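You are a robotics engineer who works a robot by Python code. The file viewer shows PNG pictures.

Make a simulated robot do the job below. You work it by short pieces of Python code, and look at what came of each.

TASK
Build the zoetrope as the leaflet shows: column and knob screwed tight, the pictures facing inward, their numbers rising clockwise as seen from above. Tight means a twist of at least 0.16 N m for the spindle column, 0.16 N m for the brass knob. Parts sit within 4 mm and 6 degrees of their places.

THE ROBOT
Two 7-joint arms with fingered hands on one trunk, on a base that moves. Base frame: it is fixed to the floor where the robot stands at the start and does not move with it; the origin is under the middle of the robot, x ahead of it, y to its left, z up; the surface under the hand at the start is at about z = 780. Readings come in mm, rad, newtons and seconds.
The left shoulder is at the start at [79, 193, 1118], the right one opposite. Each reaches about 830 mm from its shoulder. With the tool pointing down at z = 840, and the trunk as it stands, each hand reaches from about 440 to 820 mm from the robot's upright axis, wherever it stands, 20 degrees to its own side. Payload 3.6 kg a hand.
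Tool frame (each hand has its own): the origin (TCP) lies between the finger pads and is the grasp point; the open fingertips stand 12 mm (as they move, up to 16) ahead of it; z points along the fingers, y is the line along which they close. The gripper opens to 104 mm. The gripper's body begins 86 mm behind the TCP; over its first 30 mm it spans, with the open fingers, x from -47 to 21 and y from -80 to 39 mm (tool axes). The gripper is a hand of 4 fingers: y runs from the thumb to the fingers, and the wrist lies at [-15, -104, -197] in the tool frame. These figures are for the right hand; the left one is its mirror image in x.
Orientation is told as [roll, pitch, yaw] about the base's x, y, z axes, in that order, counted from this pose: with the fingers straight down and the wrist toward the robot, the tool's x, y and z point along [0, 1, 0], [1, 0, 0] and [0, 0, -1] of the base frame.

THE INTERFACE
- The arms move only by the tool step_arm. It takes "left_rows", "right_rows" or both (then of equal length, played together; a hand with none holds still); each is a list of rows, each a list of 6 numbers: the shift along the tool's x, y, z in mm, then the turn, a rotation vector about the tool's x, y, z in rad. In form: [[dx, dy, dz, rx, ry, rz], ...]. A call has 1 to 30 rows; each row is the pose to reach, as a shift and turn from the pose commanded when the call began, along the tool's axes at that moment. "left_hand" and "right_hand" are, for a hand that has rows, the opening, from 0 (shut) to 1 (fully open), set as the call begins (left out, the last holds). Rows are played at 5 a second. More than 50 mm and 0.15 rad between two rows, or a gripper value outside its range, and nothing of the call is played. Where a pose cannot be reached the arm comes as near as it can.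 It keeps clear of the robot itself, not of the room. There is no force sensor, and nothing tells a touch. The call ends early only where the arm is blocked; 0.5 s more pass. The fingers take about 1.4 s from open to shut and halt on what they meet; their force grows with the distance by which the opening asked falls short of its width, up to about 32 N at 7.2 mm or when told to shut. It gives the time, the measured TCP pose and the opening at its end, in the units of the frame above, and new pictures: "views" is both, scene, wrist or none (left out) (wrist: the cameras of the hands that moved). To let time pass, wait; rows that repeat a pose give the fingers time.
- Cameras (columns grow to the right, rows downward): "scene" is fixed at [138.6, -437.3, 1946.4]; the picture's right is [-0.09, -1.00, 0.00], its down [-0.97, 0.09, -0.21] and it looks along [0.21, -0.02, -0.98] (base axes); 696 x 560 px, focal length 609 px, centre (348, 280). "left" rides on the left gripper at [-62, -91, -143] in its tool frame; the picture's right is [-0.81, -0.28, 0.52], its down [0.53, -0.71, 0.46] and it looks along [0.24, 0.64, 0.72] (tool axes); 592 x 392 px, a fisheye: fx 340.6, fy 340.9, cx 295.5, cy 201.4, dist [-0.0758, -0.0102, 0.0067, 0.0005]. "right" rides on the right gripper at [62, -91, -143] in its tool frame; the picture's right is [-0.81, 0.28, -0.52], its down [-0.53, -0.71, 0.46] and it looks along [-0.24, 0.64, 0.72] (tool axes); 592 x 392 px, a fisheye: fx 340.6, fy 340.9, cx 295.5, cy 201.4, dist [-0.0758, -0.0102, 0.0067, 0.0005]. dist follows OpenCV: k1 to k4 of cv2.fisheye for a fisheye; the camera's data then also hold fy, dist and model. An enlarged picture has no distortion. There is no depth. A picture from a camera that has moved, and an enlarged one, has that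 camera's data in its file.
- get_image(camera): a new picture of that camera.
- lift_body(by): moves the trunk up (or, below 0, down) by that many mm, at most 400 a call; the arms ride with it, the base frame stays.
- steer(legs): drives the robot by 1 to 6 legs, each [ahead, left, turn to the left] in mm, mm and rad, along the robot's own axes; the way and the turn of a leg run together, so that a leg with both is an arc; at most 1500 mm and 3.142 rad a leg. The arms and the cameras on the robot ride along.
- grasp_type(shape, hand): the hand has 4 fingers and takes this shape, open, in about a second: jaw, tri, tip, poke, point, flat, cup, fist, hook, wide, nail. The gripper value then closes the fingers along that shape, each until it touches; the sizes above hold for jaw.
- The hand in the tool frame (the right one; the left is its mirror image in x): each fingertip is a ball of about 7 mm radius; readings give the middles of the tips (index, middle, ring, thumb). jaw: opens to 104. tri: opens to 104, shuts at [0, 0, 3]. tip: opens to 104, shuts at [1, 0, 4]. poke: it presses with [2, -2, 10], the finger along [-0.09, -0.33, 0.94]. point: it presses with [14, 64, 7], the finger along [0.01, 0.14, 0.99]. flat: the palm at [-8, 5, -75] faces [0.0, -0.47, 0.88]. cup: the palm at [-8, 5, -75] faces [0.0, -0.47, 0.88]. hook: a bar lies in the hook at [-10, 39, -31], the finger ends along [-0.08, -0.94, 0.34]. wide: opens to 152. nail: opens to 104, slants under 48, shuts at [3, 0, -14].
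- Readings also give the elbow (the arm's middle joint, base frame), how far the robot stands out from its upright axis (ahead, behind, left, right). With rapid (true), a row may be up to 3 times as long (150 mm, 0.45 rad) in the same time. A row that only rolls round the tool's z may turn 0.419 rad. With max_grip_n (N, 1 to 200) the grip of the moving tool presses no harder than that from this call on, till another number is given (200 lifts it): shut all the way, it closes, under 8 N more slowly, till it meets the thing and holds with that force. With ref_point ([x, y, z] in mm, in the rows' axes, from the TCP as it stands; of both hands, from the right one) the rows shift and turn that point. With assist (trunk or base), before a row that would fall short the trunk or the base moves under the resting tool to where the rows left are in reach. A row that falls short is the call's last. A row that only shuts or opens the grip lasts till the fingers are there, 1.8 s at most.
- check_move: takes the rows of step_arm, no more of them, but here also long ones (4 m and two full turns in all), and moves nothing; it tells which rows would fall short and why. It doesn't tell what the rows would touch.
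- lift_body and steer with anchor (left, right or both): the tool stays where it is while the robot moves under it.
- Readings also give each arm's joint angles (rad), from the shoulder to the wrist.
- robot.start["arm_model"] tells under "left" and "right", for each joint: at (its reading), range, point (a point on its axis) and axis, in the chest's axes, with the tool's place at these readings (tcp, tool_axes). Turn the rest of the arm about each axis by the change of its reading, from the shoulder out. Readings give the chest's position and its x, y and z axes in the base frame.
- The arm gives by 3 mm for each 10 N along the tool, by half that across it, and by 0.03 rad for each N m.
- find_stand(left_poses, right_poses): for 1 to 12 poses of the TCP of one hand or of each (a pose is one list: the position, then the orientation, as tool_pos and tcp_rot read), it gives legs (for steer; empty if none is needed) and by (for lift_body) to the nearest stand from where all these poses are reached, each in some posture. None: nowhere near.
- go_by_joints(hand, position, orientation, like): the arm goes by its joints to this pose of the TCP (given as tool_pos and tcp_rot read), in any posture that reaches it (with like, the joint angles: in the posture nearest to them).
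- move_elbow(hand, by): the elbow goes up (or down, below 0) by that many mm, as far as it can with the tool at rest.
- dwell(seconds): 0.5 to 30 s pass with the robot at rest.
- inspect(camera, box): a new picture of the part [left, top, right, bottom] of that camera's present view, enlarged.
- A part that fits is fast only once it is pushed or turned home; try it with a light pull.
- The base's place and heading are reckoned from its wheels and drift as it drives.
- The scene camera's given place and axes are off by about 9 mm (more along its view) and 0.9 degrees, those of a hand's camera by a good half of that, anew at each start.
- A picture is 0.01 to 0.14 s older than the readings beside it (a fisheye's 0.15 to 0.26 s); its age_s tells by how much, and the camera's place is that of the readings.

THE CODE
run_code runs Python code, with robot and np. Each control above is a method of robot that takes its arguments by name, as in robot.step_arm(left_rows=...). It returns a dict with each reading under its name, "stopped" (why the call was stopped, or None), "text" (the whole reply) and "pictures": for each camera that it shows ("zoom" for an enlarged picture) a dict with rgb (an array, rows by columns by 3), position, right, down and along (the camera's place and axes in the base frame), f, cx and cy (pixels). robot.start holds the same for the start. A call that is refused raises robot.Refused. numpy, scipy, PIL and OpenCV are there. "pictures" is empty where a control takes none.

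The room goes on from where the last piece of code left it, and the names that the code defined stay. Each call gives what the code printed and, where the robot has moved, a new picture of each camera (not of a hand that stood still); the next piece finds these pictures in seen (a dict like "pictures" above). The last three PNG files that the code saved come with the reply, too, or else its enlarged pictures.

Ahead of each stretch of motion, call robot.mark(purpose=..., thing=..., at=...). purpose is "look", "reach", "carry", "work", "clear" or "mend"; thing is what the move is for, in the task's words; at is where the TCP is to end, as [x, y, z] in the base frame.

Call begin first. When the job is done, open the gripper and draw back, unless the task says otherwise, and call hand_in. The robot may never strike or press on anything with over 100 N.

Request:
begin()

```text
The code runs in /workdir/runs/start0.
clock: 0.0
left_tool_pos: [480.3, -68.6, 1031.5]
left_tcp_rot: [-0.002, 0.0, 0.0]
left_width: 103.4
left_shape: jaw
left_fingertips: [[-5.4, 58.7, 2.6], [11.1, 58.0, 4.0], [28.1, 60.1, -0.3], [0.4, -58.7, 2.9]]
left_joint angles: [2.051, 0.136, -1.134, 1.881, 0.922, -2.011, 1.433]
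left_elbow: [389.3, 208.2, 1107.5]
right_tool_pos: [377.0, -414.9, 1093.8]
right_tcp_rot: [0.001, 0.0, 0.0]
right_width: 103.7
right_shape: jaw
right_fingertips: [[5.9, 57.4, 3.1], [-11.0, 59.1, 4.5], [-28.4, 59.1, 0.4], [0.0, -58.7, 1.9]]
right_joint angles: [0.49, 1.365, 0.897, 2.089, 1.522, -1.803, 0.363]
right_elbow: [94.5, -501.9, 1074.7]
trunk travel left (down, up): [-350.0, 186.0]
robot x, y, heading: [-0.2, -2.7, 0.006]
stands out: [556.0, 273.0, 275.0, 568.0]
chest position: [61.0, 0.5, 1128.1]
chest axes: [[0.8515, 0.0, -0.5243], [0.0, 1.0, 0.0], [0.5243, 0.0, 0.8515]]
at 0 s; pictures: scene, right, left
```

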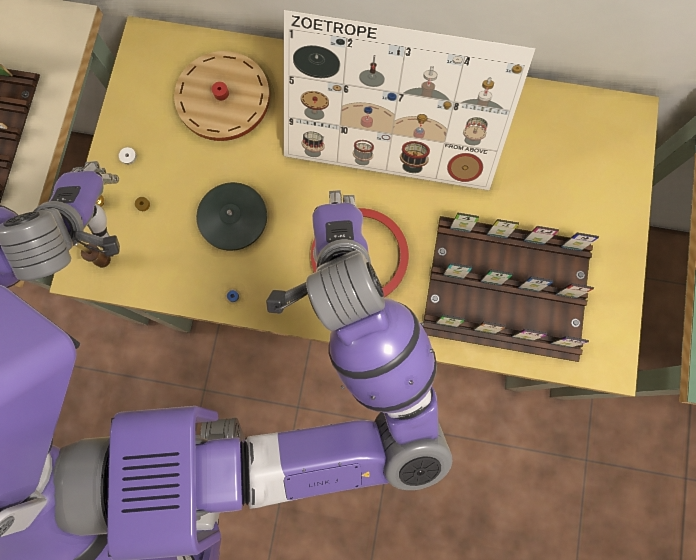

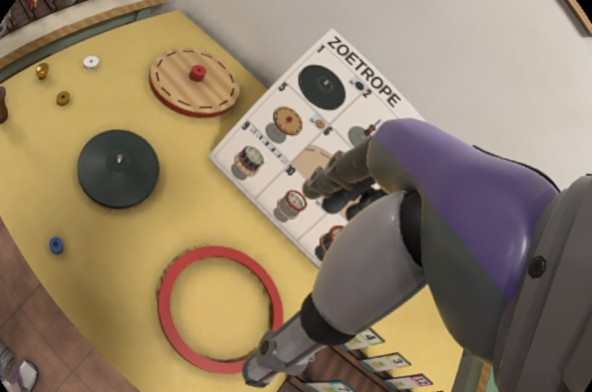

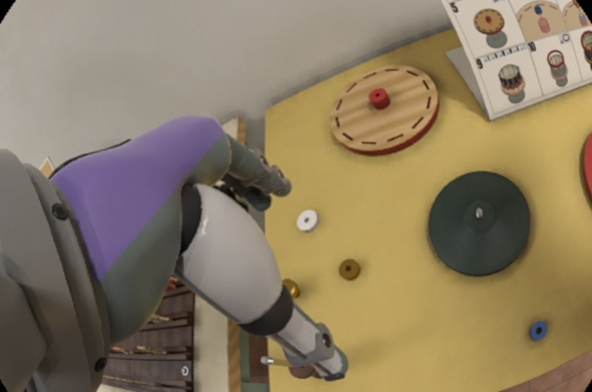

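```python
from PIL import Image
import cv2, json
print(robot.start.keys())
print({k:(v if k!='pictures' else None) for k,v in robot.start.items() if k not in('text','pictures')})
for c,p in robot.start['pictures'].items():
    print(c,{k:v for k,v in p.items() if k!='rgb'})
def zoom(cam,box,name):
    r=robot.inspect(camera=cam,box=box)
    p=r['pictures']['zoom']
    Image.fromarray(p['rgb']).save(name+'.png')
    return p
z1=zoom('scene',[275,0,545,200],'a')
z2=zoom('scene',[280,25,410,125],'b')
z3=zoom('scene',[400,35,530,135],'c')
print(z1['rgb'].shape,{k:v for k,v in z1.items() if k!='rgb'})
```

```text
dict_keys(['stopped', 'text', 'clock', 'left_tool_pos', 'left_tcp_rot', 'left_width', 'left_shape', 'left_fingertips', 'left_joint angles', 'left_elbow', 'right_tool_pos', 'right_tcp_rot', 'right_width', 'right_shape', 'right_fingertips', 'right_joint angles', 'right_elbow', 'trunk travel left (down, up)', 'robot x, y, heading', 'stands out', 'chest position', 'chest axes', 'pictures', 'arm_model'])
{'stopped': None, 'clock': 0.0, 'left_tool_pos': [480.3, -68.6, 1031.5], 'left_tcp_rot': [-0.002, 0.0, 0.0], 'left_width': 103.4, 'left_shape': 'jaw', 'left_fingertips': [[-5.4, 58.7, 2.6], [11.1, 58.0, 4.0], [28.1, 60.1, -0.3], [0.4, -58.7, 2.9]], 'left_joint angles': [2.051, 0.136, -1.134, 1.881, 0.922, -2.011, 1.433], 'left_elbow': [389.3, 208.2, 1107.5], 'right_tool_pos': [377.0, -414.9, 1093.8], 'right_tcp_rot': [0.001, 0.0, 0.0], 'right_width': 103.7, 'right_shape': 'jaw', 'right_fingertips': [[5.9, 57.4, 3.1], [-11.0, 59.1, 4.5], [-28.4, 59.1, 0.4], [0.0, -58.7, 1.9]], 'right_joint angles': [0.49, 1.365, 0.897, 2.089, 1.522, -1.803, 0.363], 'right_elbow': [94.5, -501.9, 1074.7], 'trunk travel left (down, up)': [-350.0, 186.0], 'robot x, y, heading': [-0.2, -2.7, 0.006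], 'stands out': [556.0, 273.0, 275.0, 568.0], 'chest position': [61.0, 0.5, 1128.1], 'chest axes': [[0.8515, 0.0, -0.5243], [0.0, 1.0, 0.0], [0.5243, 0.0, 0.8515]], 'arm_model': {'left': {'at': [2.05111, 0.13544, -1.13516, 1.88112, 0.92084, -2.0101, 1.43361], 'range': [[-1.15192, 2.96706], [-0.40143, 2.56563], [-2.56563, 2.56563], [0.03491, 2.51327], [-2.86234, 2.86234], [-2.00713, 2.00713], [-3.00197, 3.00197]], 'point': [[20.0, 124.6, 0.0], [20.0, 192.6, 0.0], [102.3, 205.2, 42.8], [291.7, 208.5, 155.4], [283.0, 121.6, 196.8], [214.3, -54.0, 249.8], [265.5, -54.0, 229.7]], 'axis': [[0.0, -1.0, 0.0], [-0.462, 0.0, 0.8869], [-0.8788, -0.1349, -0.4578], [0.4694, -0.4181, -0.7778], [0.3506, 0.8966, -0.2704], [-0.3612, -0.1369, -0.9224], [-0.9312, -0.0002, 0.3646]], 'slides': [False, False, False, False, False, False, False], 'tcp': [406.6, -68.9, 136.6], 'tool_axes': [[-0.0002, 1.0, 0.0], [0.8516, 0.0002, 0.5242], [0.5242, 0.0001, -0.8516]]}, 'right': {'at': [0.49009, 1.36467, 0.8978, 2.08881, 1.52175, -1.80327, 0.36303], 'range': [[-1.15192, 2.96706], [-0.40143, 2.56563], [-2.56563, 2.56563], [0.03491, 2.51327], [-2.86234, 2.86234], [-2.00713, 2.00713], [-3.00197, 3.00197]], 'point': [[20.0, -124.6, 0.0], [20.0, -192.6, 0.0], [29.0, -284.2, -16.9], [55.6, -502.7, -28.1], [71.6, -497.9, 67.1], [94.5, -430.2, 249.4], [145.7, -430.2, 229.4]], 'axis': [[0.0, -1.0, 0.0], [-0.8823, 0.0, -0.4707], [0.0964, -0.9788, -0.1806], [-0.9771, -0.1276, 0.1703], [0.1171, 0.3456, 0.931], [0.1296, -0.9348, 0.3307], [0.9312, 0.0001, -0.3645]], 'slides': [False, False, False, False, False, False, False], 'tcp': [286.9, -415.2, 136.2], 'tool_axes': [[-0.0001, 1.0, 0.0], [0.8515, 0.0001, 0.5243], [0.5243, 0.0, -0.8515]]}}}
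scene {'position': array([ 138.6, -437.3, 1946.4]), 'right': array([-0.0915, -0.9958,  0.    ]), 'down': array([-0.9728,  0.0894, -0.2137]), 'along': array([ 0.2128, -0.0195, -0.9769]), 'f': 608.7, 'cx': 348.0, 'cy': 280.0, 'age_s': 0.096}
right {'position': array([ 286.2, -353.4, 1238.3]), 'right': array([ 0.2756, -0.8097,  0.5181]), 'down': array([-0.7134, -0.5335, -0.4542]), 'along': array([ 0.6442, -0.2444, -0.7247]), 'f': 340.6, 'cx': 295.5, 'cy': 201.4, 'fy': 340.9, 'dist': array([-0.0758, -0.0102,  0.0067,  0.0005]), 'model': 'fisheye', 'age_s': 0.185}
left {'position': array([ 389.1, -130.9, 1172.9]), 'right': array([-0.2744, -0.8104, -0.5178]), 'down': array([-0.7136,  0.5325, -0.4552]), 'along': array([ 0.6445,  0.2445, -0.7243]), 'f': 340.6, 'cx': 295.5, 'cy': 201.4, 'fy': 340.9, 'dist': array([-0.0758, -0.0102,  0.0067,  0.0005]), 'model': 'fisheye', 'age_s': 0.194}
(560, 696, 3) {'position': array([ 138.6, -437.3, 1946.4]), 'right': array([-0.0915, -0.9958,  0.    ]), 'down': array([-0.9728,  0.0894, -0.2137]), 'along': array([ 0.2128, -0.0195, -0.9769]), 'f': 1569.0, 'cx': 188.2, 'cy': 721.8, 'age_s': 0.096}
at 0 s; pictures: a.png, b.png, c.png
```

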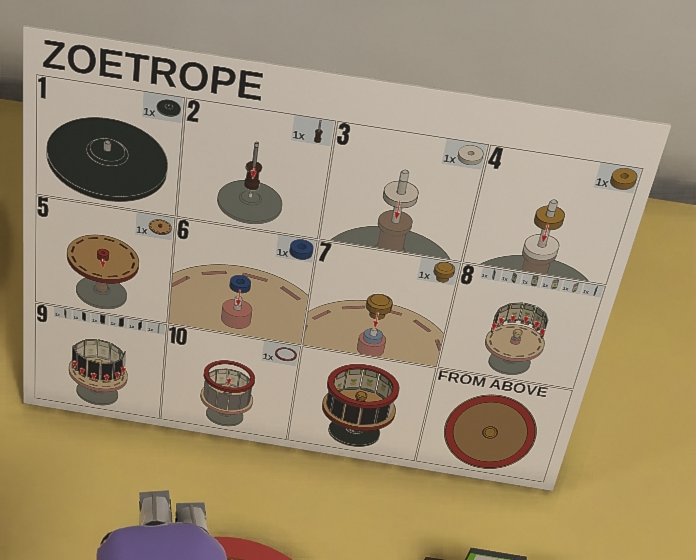

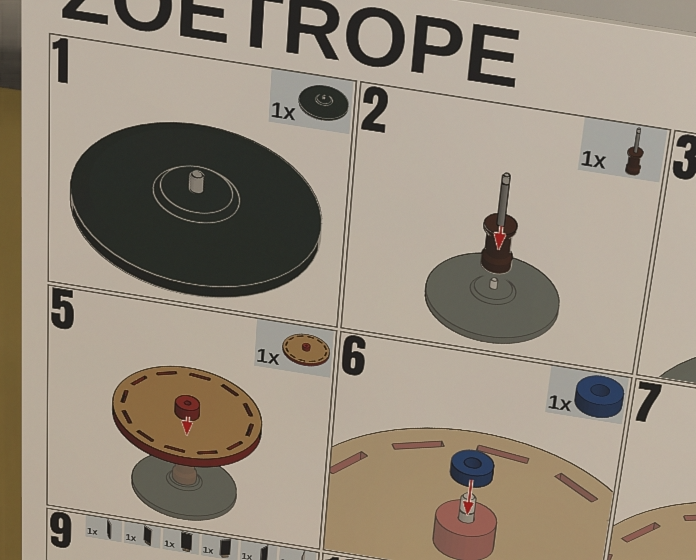

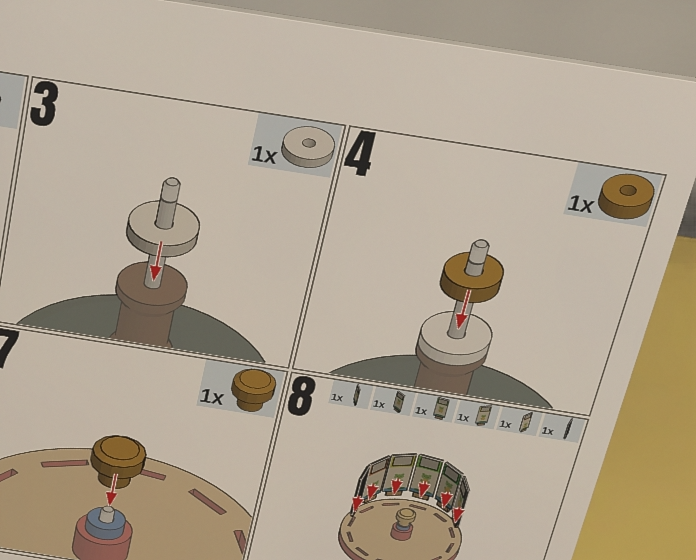

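```python
z1=zoom('scene',[280,105,400,185],'a')
z2=zoom('scene',[385,110,505,195],'b')
z3=zoom('scene',[440,95,520,155],'c')
```

```text
at 0 s; pictures: a.png, b.png, c.png
```

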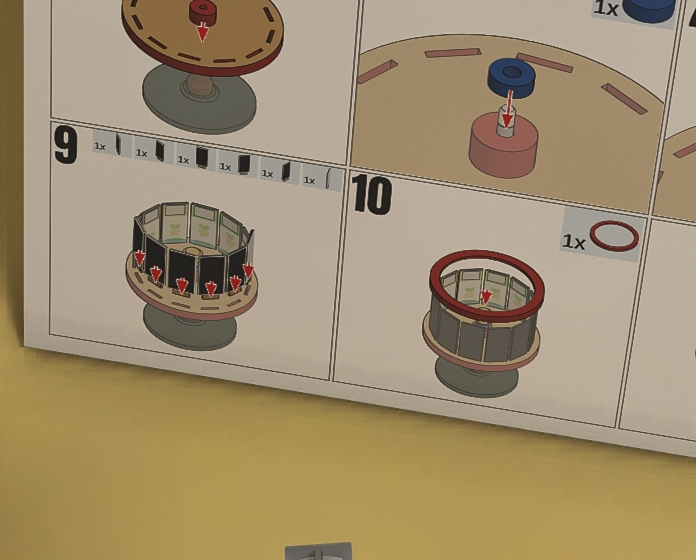

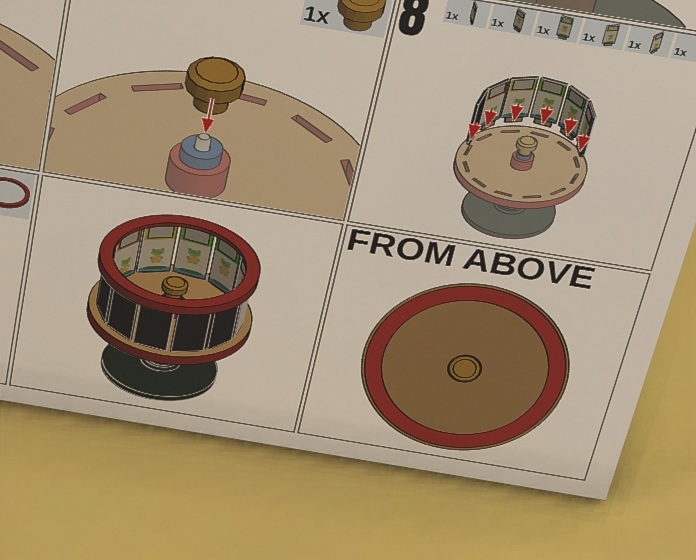

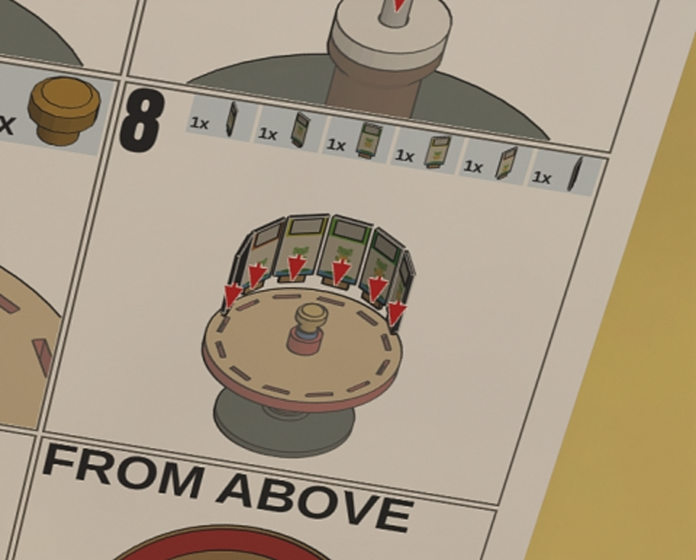

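```python
z1=zoom('scene',[420,195,610,365],'a')
z2=zoom('scene',[60,130,200,280],'b')
z3=zoom('scene',[150,35,300,155],'c')
```

```text
at 0 s; pictures: a.png, b.png, c.png
```

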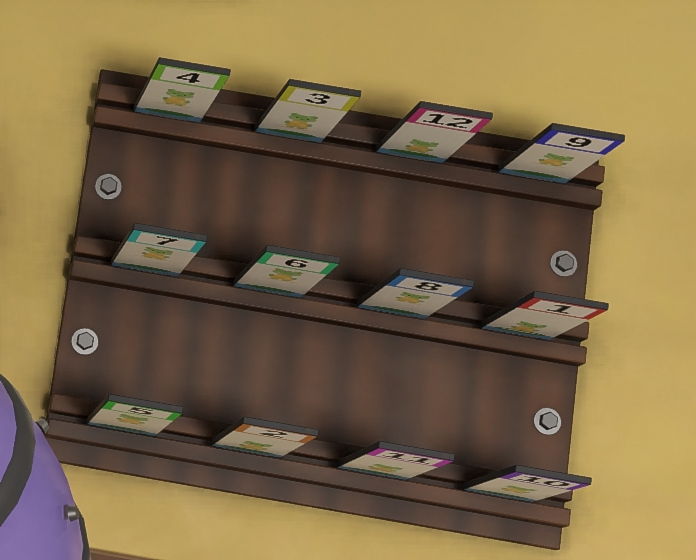

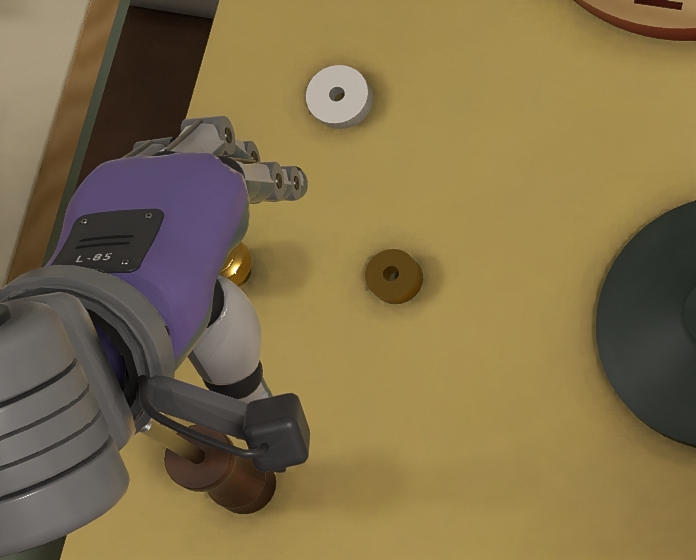

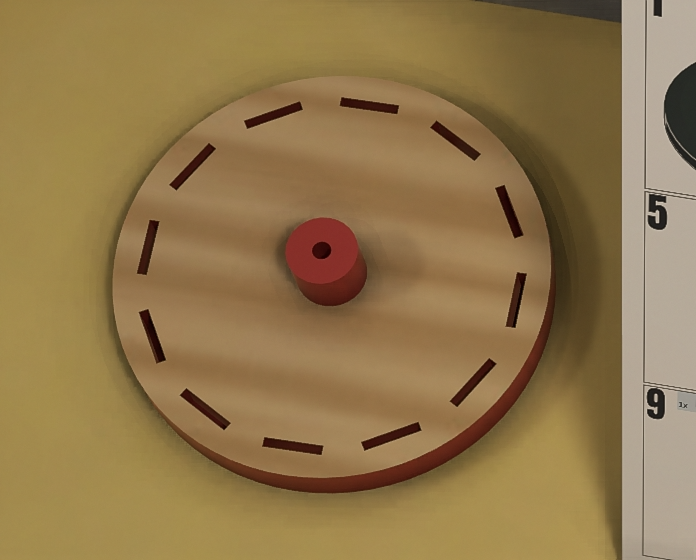

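```python
z1=zoom('left',[240,190,400,392],'a')
z2=zoom('right',[0,30,130,140],'b')
z3=zoom('left',[410,150,560,290],'c')
for z in (z1,z2,z3): print(z['rgb'].shape,{k:v for k,v in z.items() if k!='rgb'})
```

```text
(592, 592, 3) {'position': array([ 389.1, -130.9, 1172.9]), 'right': array([-0.2744, -0.8104, -0.5178]), 'down': array([-0.7136,  0.5325, -0.4552]), 'along': array([ 0.6445,  0.2445, -0.7243]), 'f': 827.1, 'cx': 220.5, 'cy': 28.6, 'age_s': 0.194}
(592, 592, 3) {'position': array([ 286.2, -353.4, 1238.3]), 'right': array([ 0.2756, -0.8097,  0.5181]), 'down': array([-0.7134, -0.5335, -0.4542]), 'along': array([ 0.6442, -0.2444, -0.7247]), 'f': 499.8, 'cx': 866.3, 'cy': 597.7, 'age_s': 0.185}
(592, 592, 3) {'position': array([ 389.1, -130.9, 1172.9]), 'right': array([-0.2744, -0.8104, -0.5178]), 'down': array([-0.7136,  0.5325, -0.4552]), 'along': array([ 0.6445,  0.2445, -0.7243]), 'f': 765.0, 'cx': -270.5, 'cy': 232.6, 'age_s': 0.194}
at 0 s; pictures: a.png, b.png, c.png
```

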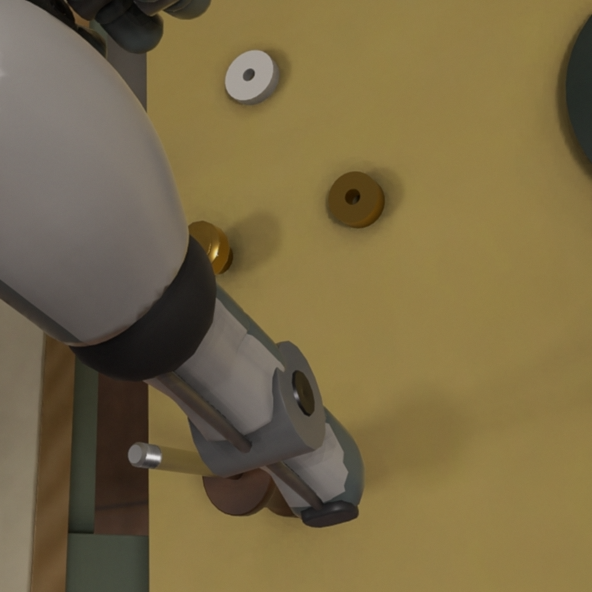

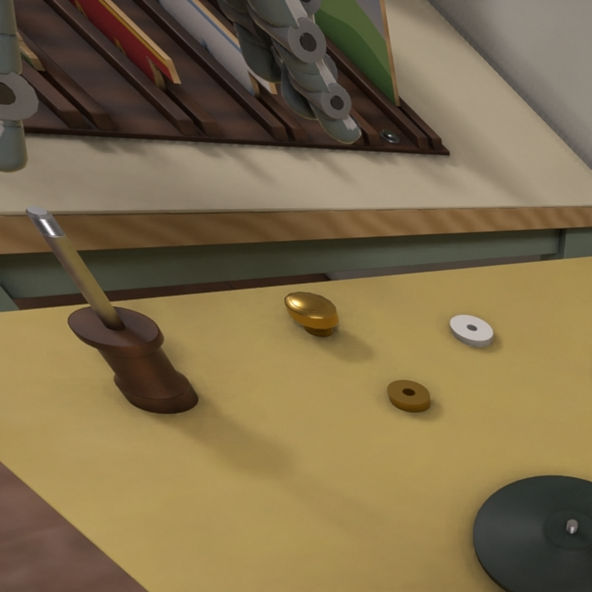

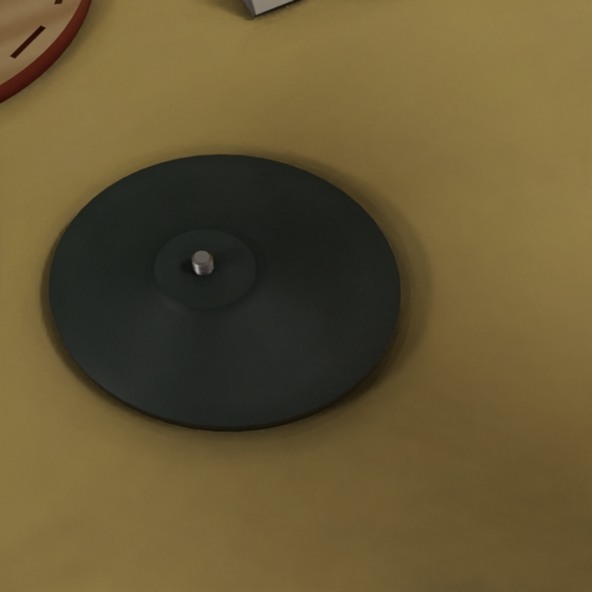

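```python
from scipy.spatial.transform import Rotation as Rot
from scipy.optimize import least_squares
np.set_printoptions(precision=2,suppress=True,linewidth=160)
R0=np.array([[0,1,0],[1,0,0],[0,0,-1.]]).T   # columns: tool axes in base
def Rtool(rpy): return Rot.from_euler('xyz',rpy).as_matrix()@R0
def rpy_of(R): return Rot.from_matrix(R@R0.T).as_euler('xyz')
def camR(p): return np.array([p['right'],p['down'],p['along']]).T
def pix2cam(p,uv):
    uv=np.atleast_2d(np.array(uv,float))
    if p.get('model')=='fisheye':
        K=np.array([[p['f'],0,p['cx']],[0,p['fy'],p['cy']],[0,0,1]])
        x=cv2.fisheye.undistortPoints(uv.reshape(-1,1,2),K,np.array(p['dist'])).reshape(-1,2)
    else:
        x=(uv-[p['cx'],p['cy']])/p['f']
    d=np.c_[x,np.ones(len(x))]
    return d/np.linalg.norm(d,axis=1)[:,None]
def ray(p,uv):
    d=pix2cam(p,uv)@camR(p).T
    return np.array(p['position'],float),(d/np.linalg.norm(d,axis=1)[:,None]).squeeze()
def onz(p,uv,z):
    o,d=ray(p,uv); d=np.atleast_2d(d)
    return (o+d*((z-o[2])/d[:,2])[:,None]).squeeze()
def tri(rs):
    A=np.zeros((3,3));b=np.zeros(3)
    for o,d in rs:
        M=np.eye(3)-np.outer(d,d);A+=M;b+=M@o
    x=np.linalg.solve(A,b)
    return x,[round(float(np.linalg.norm(np.cross(x-o,d))),1) for o,d in rs]
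S0=robot.start['pictures']
sc=S0['scene'];L=S0['left'];Rr=S0['right']
pts={'white':[(127,155),(307,220),(91,62)],'brass':[(142,203),(349,268),(63,98)],'blue':[(233,295),(539,330),(56,245)],'stud':[(229,211),(479,211),(119,158)],'hub':[(219,89),(378,96),(198,70)]}
for k,v in pts.items():
    print(k,tri([ray(sc,v[0]),ray(L,v[1]),ray(Rr,v[2])]),tri([ray(L,v[1]),ray(Rr,v[2])]))
for n,uv in dict(t1=(128,17),t2=(658,97),t3=(636,395),t4=(50,292),r1=(439,216),r2=(593,243),r3=(580,360),r4=(424,336),ring=(360,258),lf1=(285,156),lf2=(489,190)).items():
    print(n,onz(sc,uv,780))
print(robot.start['text'])
```

```text
white (array([685.07, -22.14, 797.34]), [16.3, 12.5, 4.7]) (array([696.43,  -5.94, 783.06]), [3.4, 3.4])
brass (array([579.02, -51.96, 802.06]), [16.0, 12.0, 4.2]) (array([586.9 , -36.91, 788.01]), [2.0, 2.0])
blue (array([ 385.  , -216.25,  770.93]), [16.4, 5.8, 11.4]) (array([ 383.69, -208.29,  783.9 ]), [0.4, 0.4])
stud (array([ 553.36, -221.41,  791.68]), [15.6, 4.8, 11.6]) (array([ 547.24, -213.74,  805.78]), [1.1, 1.1])
hub (array([ 820.31, -213.35,  799.  ]), [17.6, 7.7, 12.0]) (array([ 813.  , -204.99,  807.84]), [4.3, 4.3])
t1 [1017.04  -39.37  780.  ]
t2 [  724.79 -1144.72   780.  ]
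t3 [ 122.23 -980.51  780.  ]
t4 [422.04 121.19 780.  ]
r1 [ 506.94 -654.55  780.  ]
r2 [ 423.09 -952.48  780.  ]
r3 [ 196.72 -886.79  780.  ]
r4 [ 269.55 -596.02  780.  ]
ring [ 434.85 -488.28  780.  ]
lf1 [ 664.01 -355.63  780.  ]
lf2 [ 552.5  -762.29  780.  ]
clock: 0.0
left_tool_pos: [480.3, -68.6, 1031.5]
left_tcp_rot: [-0.002, 0.0, 0.0]
left_width: 103.4
left_shape: jaw
left_fingertips: [[-5.4, 58.7, 2.6], [11.1, 58.0, 4.0], [28.1, 60.1, -0.3], [0.4, -58.7, 2.9]]
left_joint angles: [2.051, 0.136, -1.134, 1.881, 0.922, -2.011, 1.433]
left_elbow: [389.3, 208.2, 1107.5]
right_tool_pos: [377.0, -414.9, 1093.8]
right_tcp_rot: [0.001, 0.0, 0.0]
right_width: 103.7
right_shape: jaw
right_fingertips: [[5.9, 57.4, 3.1], [-11.0, 59.1, 4.5], [-28.4, 59.1, 0.4], [0.0, -58.7, 1.9]]
right_joint angles: [0.49, 1.365, 0.897, 2.089, 1.522, -1.803, 0.363]
right_elbow: [94.5, -501.9, 1074.7]
trunk travel left (down, up): [-350.0, 186.0]
robot x, y, heading: [-0.2, -2.7, 0.006]
stands out: [556.0, 273.0, 275.0, 568.0]
chest position: [61.0, 0.5, 1128.1]
chest axes: [[0.8515, 0.0, -0.5243], [0.0, 1.0, 0.0], [0.5243, 0.0, 0.8515]]
at 0 s; pictures: none, as the robot has not moved
```

```python
def proj(p,X):
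    X=np.atleast_2d(np.array(X,float))
    c=(X-np.array(p['position']))@camR(p)
    if p.get('model')=='fisheye':
        r=np.hypot(c[:,0],c[:,1]);th=np.arctan2(r,c[:,2]);k=p['dist']
        td=th*(1+k[0]*th**2+k[1]*th**4+k[2]*th**6+k[3]*th**8)
        s=td/np.maximum(r,1e-9)
        return np.c_[p['cx']+p['f']*c[:,0]*s,p['cy']+p['fy']*c[:,1]*s].squeeze()
    return np.c_[p['cx']+p['f']*c[:,0]/c[:,2],p['cy']+p['f']*c[:,1]/c[:,2]].squeeze()
r=robot.get_image(camera='left');print(r.keys());print({k:v for k,v in r['pictures']['left'].items() if k!='rgb'}); print(r['text'])
z1=zoom('right',[150,238,290,378],'a')
z2=zoom('scene',[300,195,420,300],'b')
z3=zoom('right',[70,120,168,218],'c')
```

```text
dict_keys(['stopped', 'text', 'taken', 'pictures'])
{'position': array([ 389.1, -130.9, 1172.9]), 'right': array([-0.27, -0.81, -0.52]), 'down': array([-0.71,  0.53, -0.46]), 'along': array([ 0.64,  0.24, -0.72]), 'f': 340.6, 'cx': 295.5, 'cy': 201.4, 'fy': 340.9, 'dist': array([-0.08, -0.01,  0.01,  0.  ]), 'model': 'fisheye', 'age_s': 0.194}
taken
at 0 s; pictures: a.png, b.png, c.png
```

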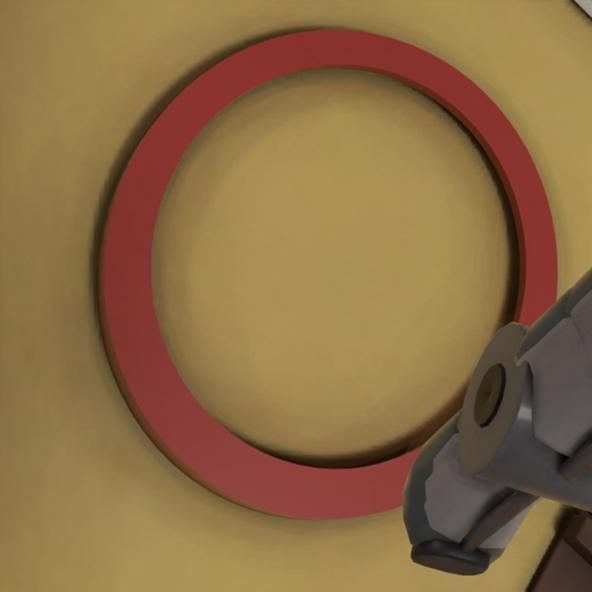

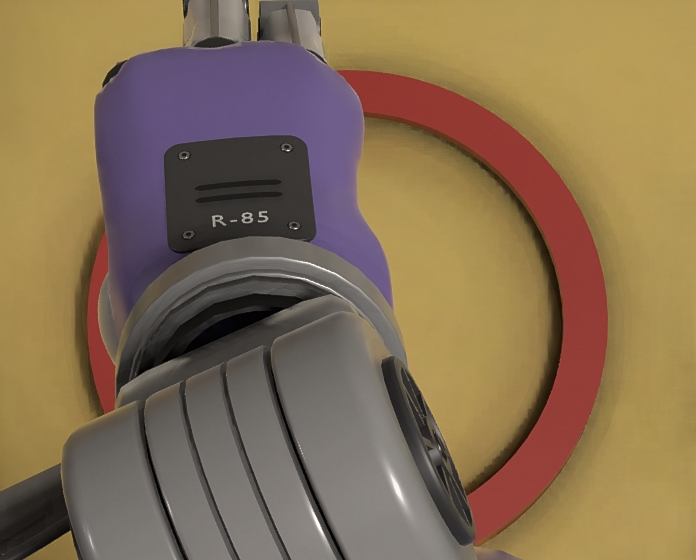

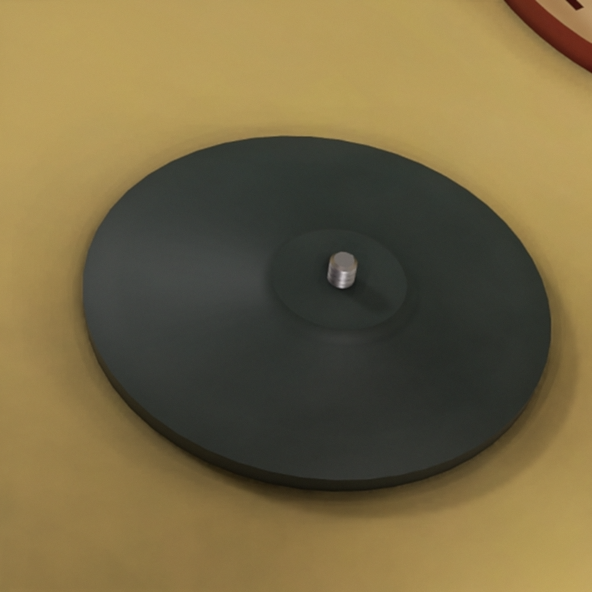

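```python
CAL={'left':np.zeros(6),'right':np.zeros(6),'scene':np.zeros(6)}
def corr(p,cam,d=None):
    d=CAL[cam] if d is None else d
    q=dict(p);R=camR(p)
    u,_,vt=np.linalg.svd(R);R=u@vt
    q['position']=np.array(p['position'])+R@d[:3]
    R2=R@Rot.from_rotvec(d[3:]).as_matrix()
    q['right'],q['down'],q['along']=R2.T
    return q
ST=dict(robot.start)
def tcp(h,s=None):
    s=s or ST
    return np.array(s[h+'_tool_pos'],float),Rtool(s[h+'_tcp_rot'])
def tips(h,s=None):
    s=s or ST
    p,R=tcp(h,s);return p+np.array(s[h+'_fingertips'])@R.T
FULL={c:{k:v for k,v in S0[c].items()} for c in S0}
def full(cam):
    p=robot.get_image(camera=cam)['pictures'][cam];FULL[cam]=p;return p
def zat(cam,X,size,name=None,refresh=False):
    """enlarged picture round the 3D point X, size mm wide"""
    p=corr(full(cam) if refresh else FULL[cam],cam)
    uv=proj(p,X);dist=np.linalg.norm(np.array(X)-p['position'])
    h=max(size/2/dist*p['f'],8)
    H,W=p['rgb'].shape[:2]
    box=[int(max(0,uv[0]-h)),int(max(0,uv[1]-h)),int(min(W,uv[0]+h)),int(min(H,uv[1]+h))]
    z=robot.inspect(camera=cam,box=box)['pictures']['zoom'];z['cam']=cam
    if name: Image.fromarray(z['rgb']).save(name+'.png')
    return z
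def circ(c,r,n=72,axis=(0,0,1),a0=0,a1=2*np.pi):
    a=np.array(axis,float);a/=np.linalg.norm(a)
    u=np.array([1.,0,0]) if abs(a[0])<.9 else np.array([0,1.,0])
    u=u-a*(u@a);u/=np.linalg.norm(u);v=np.cross(a,u)
    t=np.linspace(a0,a1,n)
    return np.array(c)+r*(np.outer(np.cos(t),u)+np.outer(np.sin(t),v))
def draw(z,curves=(),points=(),name=None,col=(0,255,0),img=None):
    p=corr(z,z['cam']);im=np.ascontiguousarray(z['rgb'].copy() if img is None else img)
    for c in curves:
        uv=np.atleast_2d(proj(p,c));cv2.polylines(im,[np.int32(np.round(uv*16))],False,col,1,cv2.LINE_AA,4)
    for X in points:
        uv=proj(p,X);cv2.drawMarker(im,(int(round(uv[0])),int(round(uv[1]))),(255,0,255),cv2.MARKER_CROSS,9,1)
    if name: Image.fromarray(im).save(name+'.png')
    return im
def ball(z,X,r=7): return circ(X,r,axis=np.array(X)-z['position'])
def tile(ims,name,cols=2):
    H=max(i.shape[0] for i in ims);W=max(i.shape[1] for i in ims)
    rows=(len(ims)+cols-1)//cols
    o=np.zeros((H*rows,W*cols,3),np.uint8)
    for k,i in enumerate(ims): o[(k//cols)*H:(k//cols)*H+i.shape[0],(k%cols)*W:(k%cols)*W+i.shape[1]]=i
    Image.fromarray(o).save(name+'.png')
ims=[]
for h in('left','right'):
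    T=tips(h)
    for X in (T[1],T[3]):
        z=zat(h,X,70);ims.append(draw(z,[ball(z,t) for t in T],T))
tile(ims,'a')
ims=[]
T=tips('left')
for c in('scene','right'):
    z=zat(c,T[1],110);ims.append(draw(z,[ball(z,t) for t in T],T))
    z=zat(c,T[3],110);ims.append(draw(z,[ball(z,t) for t in T],T))
tile(ims,'b')
```

```text
at 0 s; pictures: a.png, b.png
```

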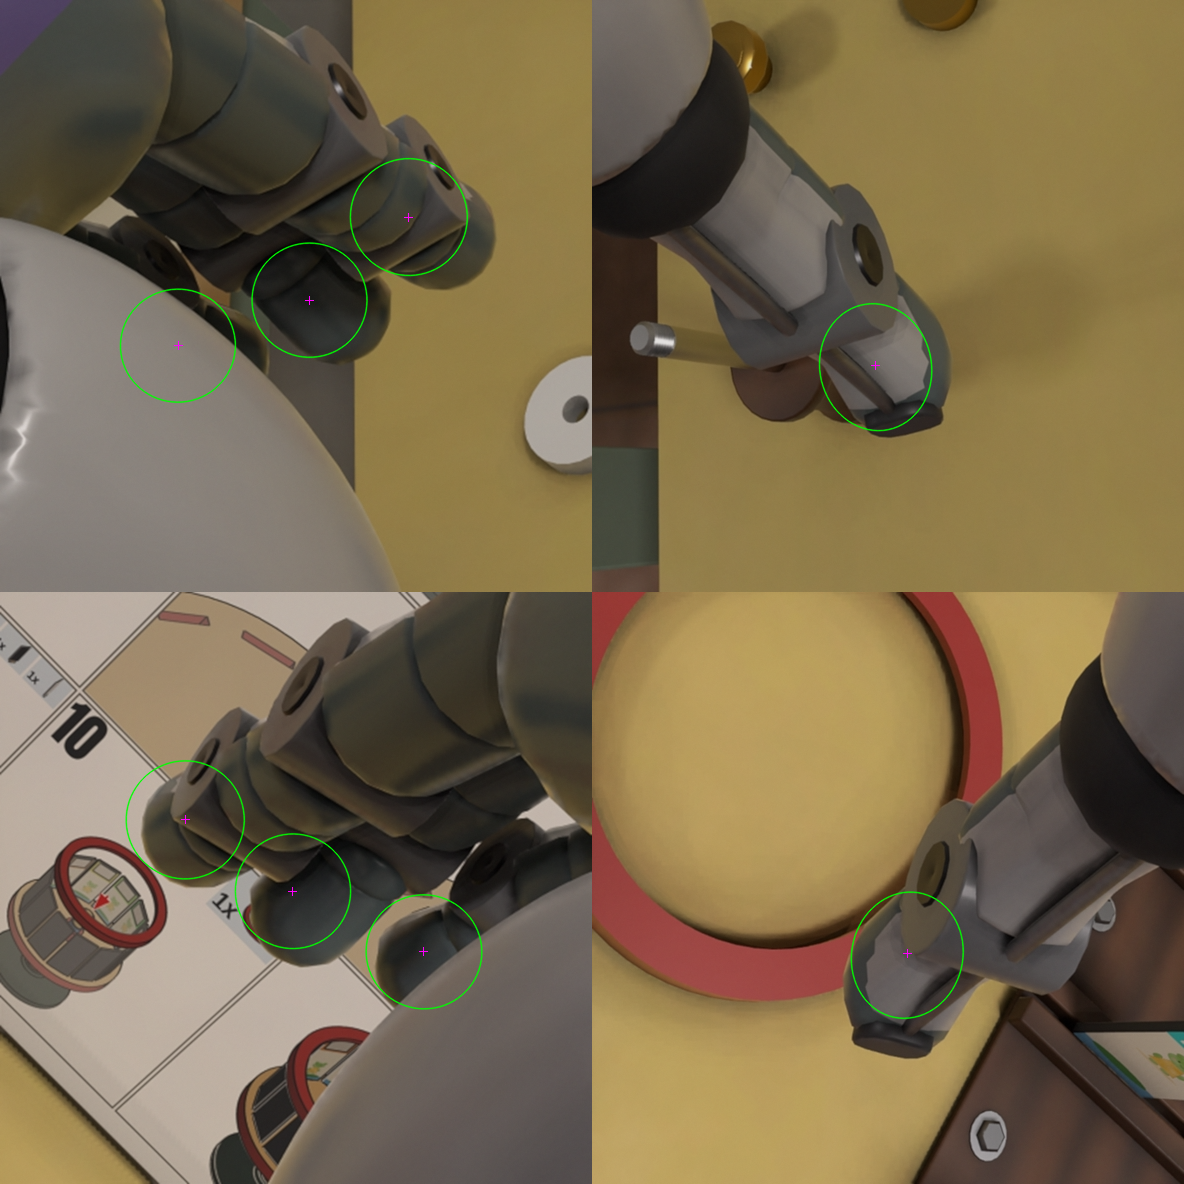

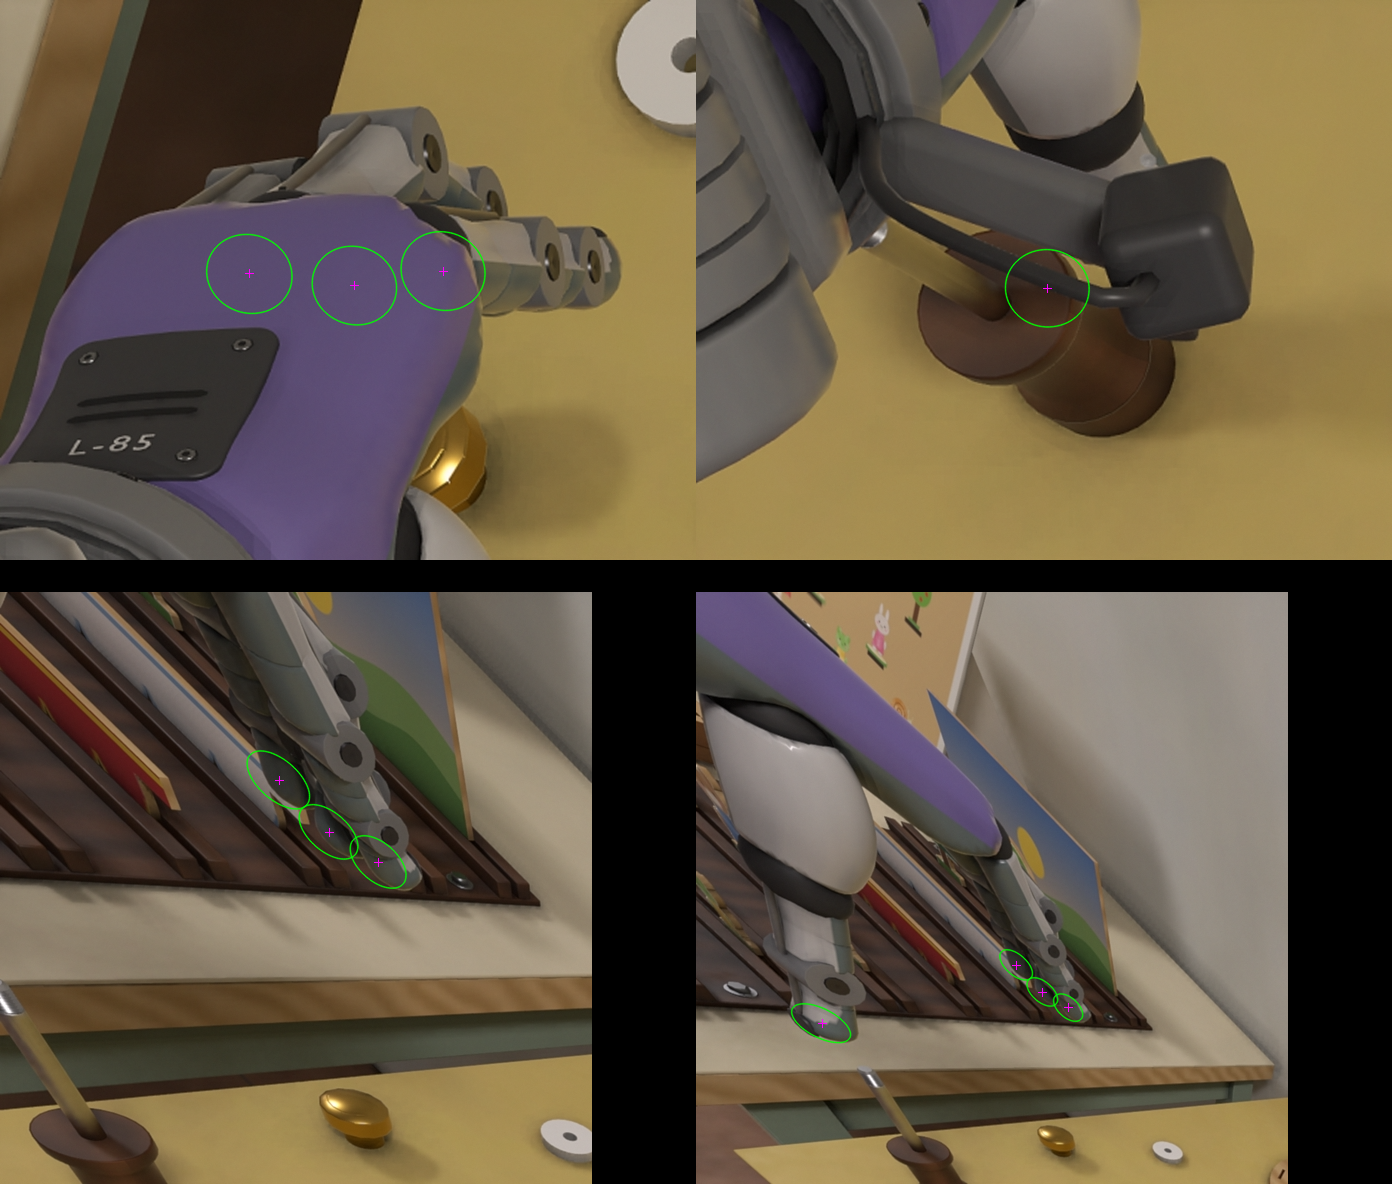

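```python
from scipy.ndimage import map_coordinates, gaussian_filter
def edges(z,P,win=8,p=None,thr=2.0,T=None,sign=None):
    """P: 3D polyline samples; returns image edge points found along the normals"""
    p=p or corr(z,z['cam'])
    uv=proj(p,P)
    if T is None: t=np.gradient(uv,axis=0)
    else: t=proj(p,P+T*0.1)-uv
    t/=np.linalg.norm(t,axis=1)[:,None];n=np.c_[-t[:,1],t[:,0]]
    if '_g' not in z: z['_g']=gaussian_filter(z['rgb'].astype(float),(1,1,0))
    im=z['_g'];H,W=im.shape[:2]
    s=np.arange(-win,win+.01,.5);out=[];idx=[]
    for i in range(len(uv)):
        if not(3+win<uv[i,0]<W-4-win and 3+win<uv[i,1]<H-4-win): continue
        pr=0
        for k in(-1.5,0,1.5):
            q=uv[i]+np.outer(s,n[i])+k*t[i]
            pr=pr+np.stack([map_coordinates(im[:,:,c],[q[:,1],q[:,0]],order=1) for c in range(3)],1)/3
        gg=np.gradient(pr,axis=0)*2
        g=np.linalg.norm(gg,axis=1)
        if sign is not None: g=np.maximum(gg@np.array(sign,float)/np.linalg.norm(sign),0)
        j=np.argmax(g[1:-1])+1
        if g[j]<thr or g[j]<g[j-1] or g[j]<g[j+1]: continue
        dj=.5*(g[j-1]-g[j+1])/(g[j-1]-2*g[j]+g[j+1]-1e-9)
        out.append(uv[i]+(s[j]+dj*.5)*n[i]);idx.append(i)
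    return np.array(out).reshape(-1,2),np.array(idx,int)
def fitcirc_plane(z,c,r,wins=(14,7,4),free_r=True,n=90,a0=0,a1=2*np.pi,thr=2.0,sign=None):
    c=np.array(c,float);p=corr(z,z['cam'])
    for w in wins:
        uv,_=edges(z,circ(c,r,n,a0=a0,a1=a1),w,thr=thr,sign=sign)
        P=onz(p,uv,c[2])
        f=lambda x:np.hypot(P[:,0]-x[0],P[:,1]-x[1])-(x[2] if free_r else r)
        mmpp=np.linalg.norm(c-p['position'])/p['f']
        s=least_squares(f,[c[0],c[1],r],loss='cauchy',f_scale=mmpp*0.8)
        c[:2]=s.x[:2];r=s.x[2] if free_r else r
    ok=np.abs(f(s.x))<mmpp*1.3
    return c,r,uv[ok]
def showfit(z,c,r,uv):
    im=draw(z,[circ(c,r)])
    for q in uv: cv2.circle(im,(int(round(q[0])),int(round(q[1]))),1,(255,0,255),-1)
    return im
FE={};OB=[];VIEW={}
def vkey(z):
    k=(z['cam'],)+tuple(np.round(z['position'],1))+tuple(np.round(z['along'],3))
    if k not in VIEW: VIEW[k]={kk:z[kk] for kk in('position','right','down','along','cam')}
    return k
def addob(name,z,uv,sig=None):
    OB.append(dict(name=name,v=vkey(z),d=pix2cam(z,uv),sig=sig or (0.0004 if z['cam']=='scene' else 0.0007)))
init={'white':((127,155),(307,220),(91,62),790,16),'brass':((142,203),(349,268),(63,98),790,14),'blue':((233,295),(539,330),(56,245),788,11),'hub':((219,89),(378,96),(198,70),820,15)}
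ims=[];tmp={}
for k,v in init.items():
    for cam,uv in zip(('scene','left','right'),v[:3]):
        c=onz(S0[cam],uv,v[3]);z=zat(cam,c,60)
        c,r,e=fitcirc_plane(z,c,v[4],wins=(22,10,4));print(k,cam,c,round(r,2),len(e))
        tmp[k,cam]=(z,c,r,e);ims.append(cv2.resize(showfit(z,c,r,e),None,fx=.6,fy=.6,interpolation=cv2.INTER_AREA))
tile(ims,'a',3)
```

```text
white scene [690.77 -36.1  790.  ] 16.87 90
white left [686.35  -7.84 790.  ] 16.54 90
white right [696.31  -8.56 790.  ] 17.07 90
brass scene [584.78 -63.46 790.  ] 13.92 84
brass left [582.12 -35.01 790.  ] 14.91 31
brass right [589.9  -35.94 790.  ] 14.07 90
blue scene [ 380.22 -234.61  788.  ] 10.97 90
blue left [ 383.31 -206.5   788.  ] 10.82 90
blue right [ 383.4  -209.29  788.  ] 11.04 90
hub scene [ 804.82 -235.59  820.  ] 15.91 89
hub left [ 794.69 -201.99  820.  ] 15.32 88
hub right [ 807.19 -210.71  820.  ] 15.92 86
at 0 s; pictures: a.png
```

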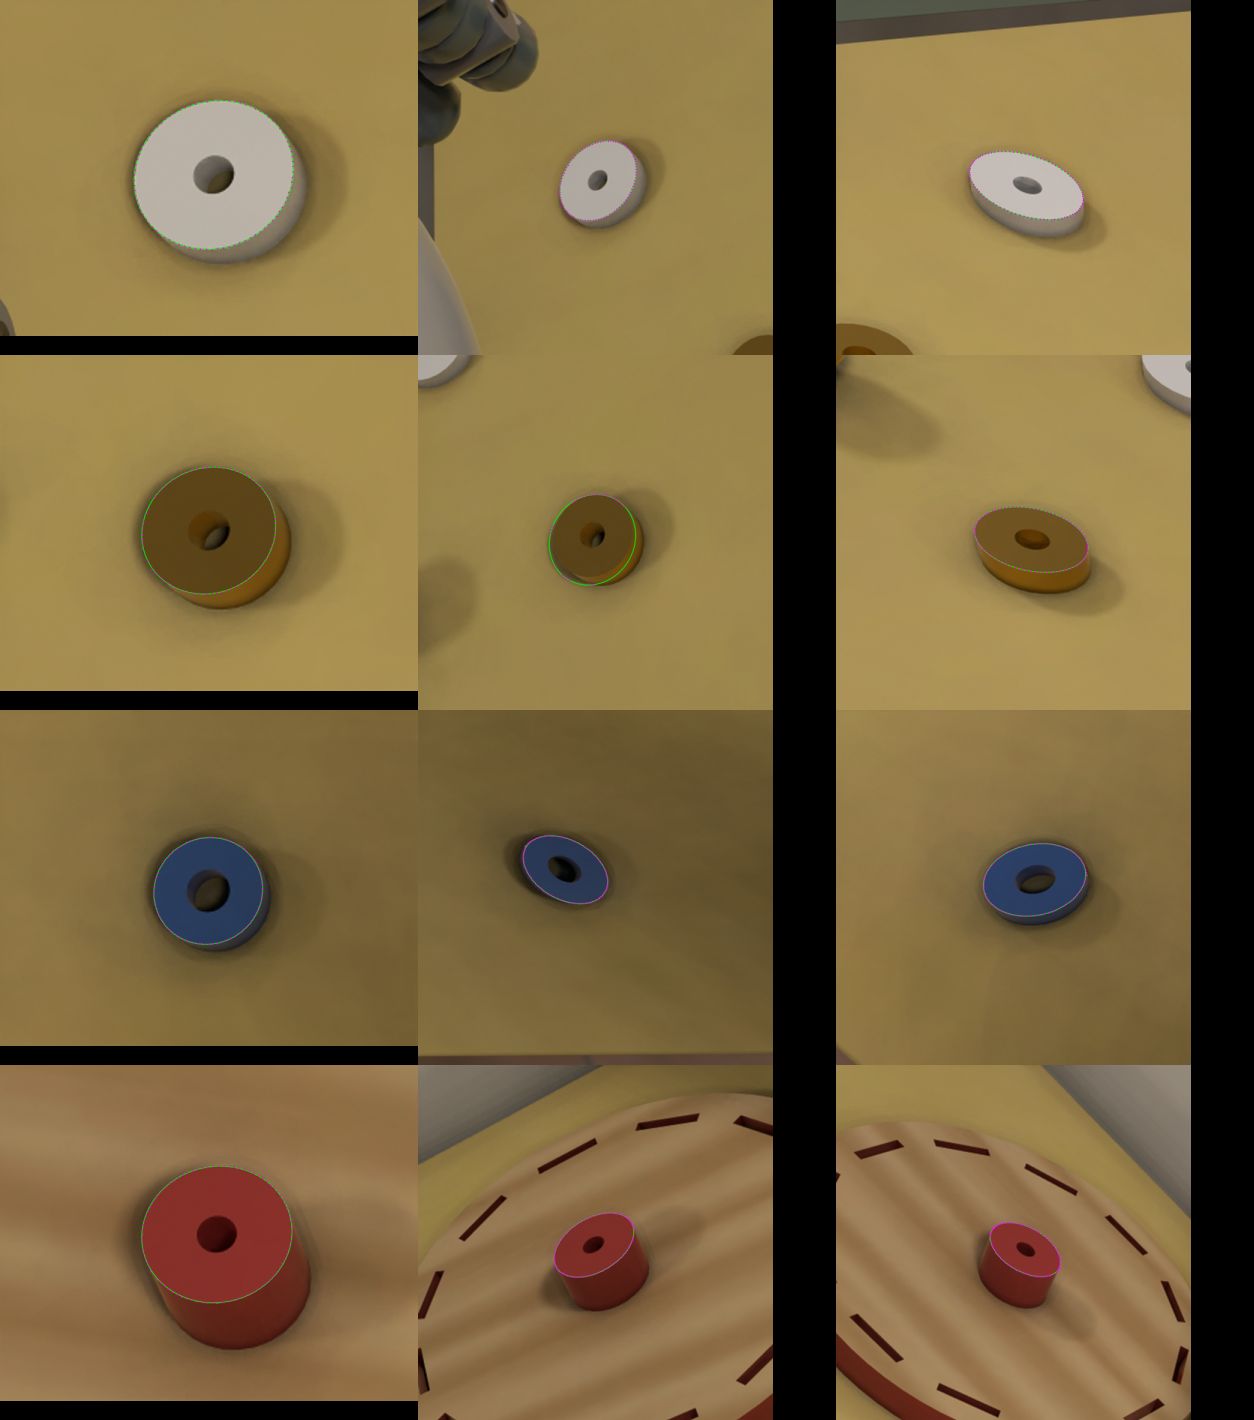

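```python
z,c,r,e=tmp['brass','left'];c=onz(z,(592.5/0.6-696,535/0.6-592),790);c,r,e=fitcirc_plane(z,c,13.7,wins=(4,3));print(c,r,len(e));tmp['brass','left']=(z,c,r,e)
for (k,cam),(z,c,r,e) in tmp.items():
    addob(k,z,e)
    if cam=='left': FE[k]=dict(t='c',x=np.r_[c,r])
def ortho(z,c,half,res=.25,ang=0):
    n=int(2*half/res);g=(np.arange(n)-(n-1)/2)*res
    a=np.array([np.cos(ang),np.sin(ang),0]);b=np.array([-np.sin(ang),np.cos(ang),0])
    X=np.array(c)+(-g[:,None,None])*a+(-g[None,:,None])*b
    uv=proj(corr(z,z['cam']),X.reshape(-1,3)).reshape(n,n,2).astype(np.float32)
    im=cv2.remap(z['rgb'],uv[...,0],uv[...,1],cv2.INTER_CUBIC)
    return im,(lambda u,v:np.array(c)-(v-(n-1)/2)*res*a-(u-(n-1)/2)*res*b)
def slots(z,c,half=110):
    im,f=ortho(z,c,half)
    m=(im[...,1].astype(int)<0.55*np.median(im[300:580,300:580,1])).astype(np.uint8)
    n,lab,st,cen=cv2.connectedComponentsWithStats(m)
    out=[]
    for i in range(1,n):
        if 1200<st[i,4]<3500:
            ys,xs=np.nonzero(lab==i);(cx,cy),(w,h),a=cv2.minAreaRect(np.c_[xs,ys].astype(np.float32))
            out.append((f(*cen[i]),max(w,h)*.25,min(w,h)*.25))
    return out,im
ims=[];SL={}
for cam in('scene','left','right'):
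    c=tmp['hub',cam][1];o=np.array(S0[cam]['position'])
    c0=np.array([c[0],c[1],797]);z=zat(cam,c0,250)
    out,im=slots(z,c0);ims.append(cv2.resize(im,None,fx=.6,fy=.6,interpolation=cv2.INTER_AREA));SL[cam]=(z,out)
    P=np.array([o[0] for o in out]);m=P.mean(0)
    print(cam,len(out),m,np.linalg.norm(P-m,axis=1),np.degrees(np.arctan2(*(P-m)[:,1::-1].T))%30,[ (round(o[1],1),round(o[2],1)) for o in out])
tile(ims,'a',3)
```

```text
[583.26 -35.78 790.  ] 13.676450955552 85
scene 12 [ 806.85 -235.26  797.  ] [84.12 84.42 84.46 83.76 84.1  83.74 83.78 84.06 83.78 84.42 84.1  84.43] [15.5  15.69 15.97 15.61 15.99 15.9  15.92 16.09 15.62 15.94 15.5  15.58] [(26.5, 4.3), (26.6, 4.4), (26.4, 4.3), (26.5, 4.3), (26.5, 4.5), (26.7, 4.4), (26.6, 4.3), (26.4, 4.4), (26.6, 4.2), (26.2, 4.3), (26.6, 4.3), (26.4, 4.4)]
left 14 [ 790.79 -202.01  797.  ] [ 89.5   89.5   87.88  87.48  84.77  95.86  83.75  80.84  79.31  76.95  75.42  74.09  73.46 144.41] [14.18 16.89 19.4  11.65 20.91  1.12 10.17 21.71 10.18 20.85 11.85 18.43 14.95 14.24] [(25.5, 3.7), (25.6, 3.8), (25.5, 3.9), (25.3, 3.9), (25.5, 4.2), (73.3, 10.5), (25.4, 4.1), (25.2, 4.1), (25.5, 4.0), (25.3, 4.0), (25.5, 3.9), (25.5, 3.9), (25.7, 3.9), (19.2, 15.8)]
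right 12 [ 811.05 -209.48  797.  ] [84.96 84.47 85.02 84.25 84.72 84.24 84.59 84.33 84.91 84.33 84.88 84.62] [15.41 15.66 15.23 15.61 15.25 15.12 15.29 15.33 15.33 15.52 15.61 15.66] [(26.4, 3.9), (26.5, 4.0), (26.2, 4.0), (26.5, 3.9), (26.4, 4.2), (26.3, 4.3), (26.1, 4.2), (26.4, 4.2), (26.2, 4.1), (26.2, 4.0), (26.4, 4.0), (26.5, 4.0)]
at 0 s; pictures: a.png
```

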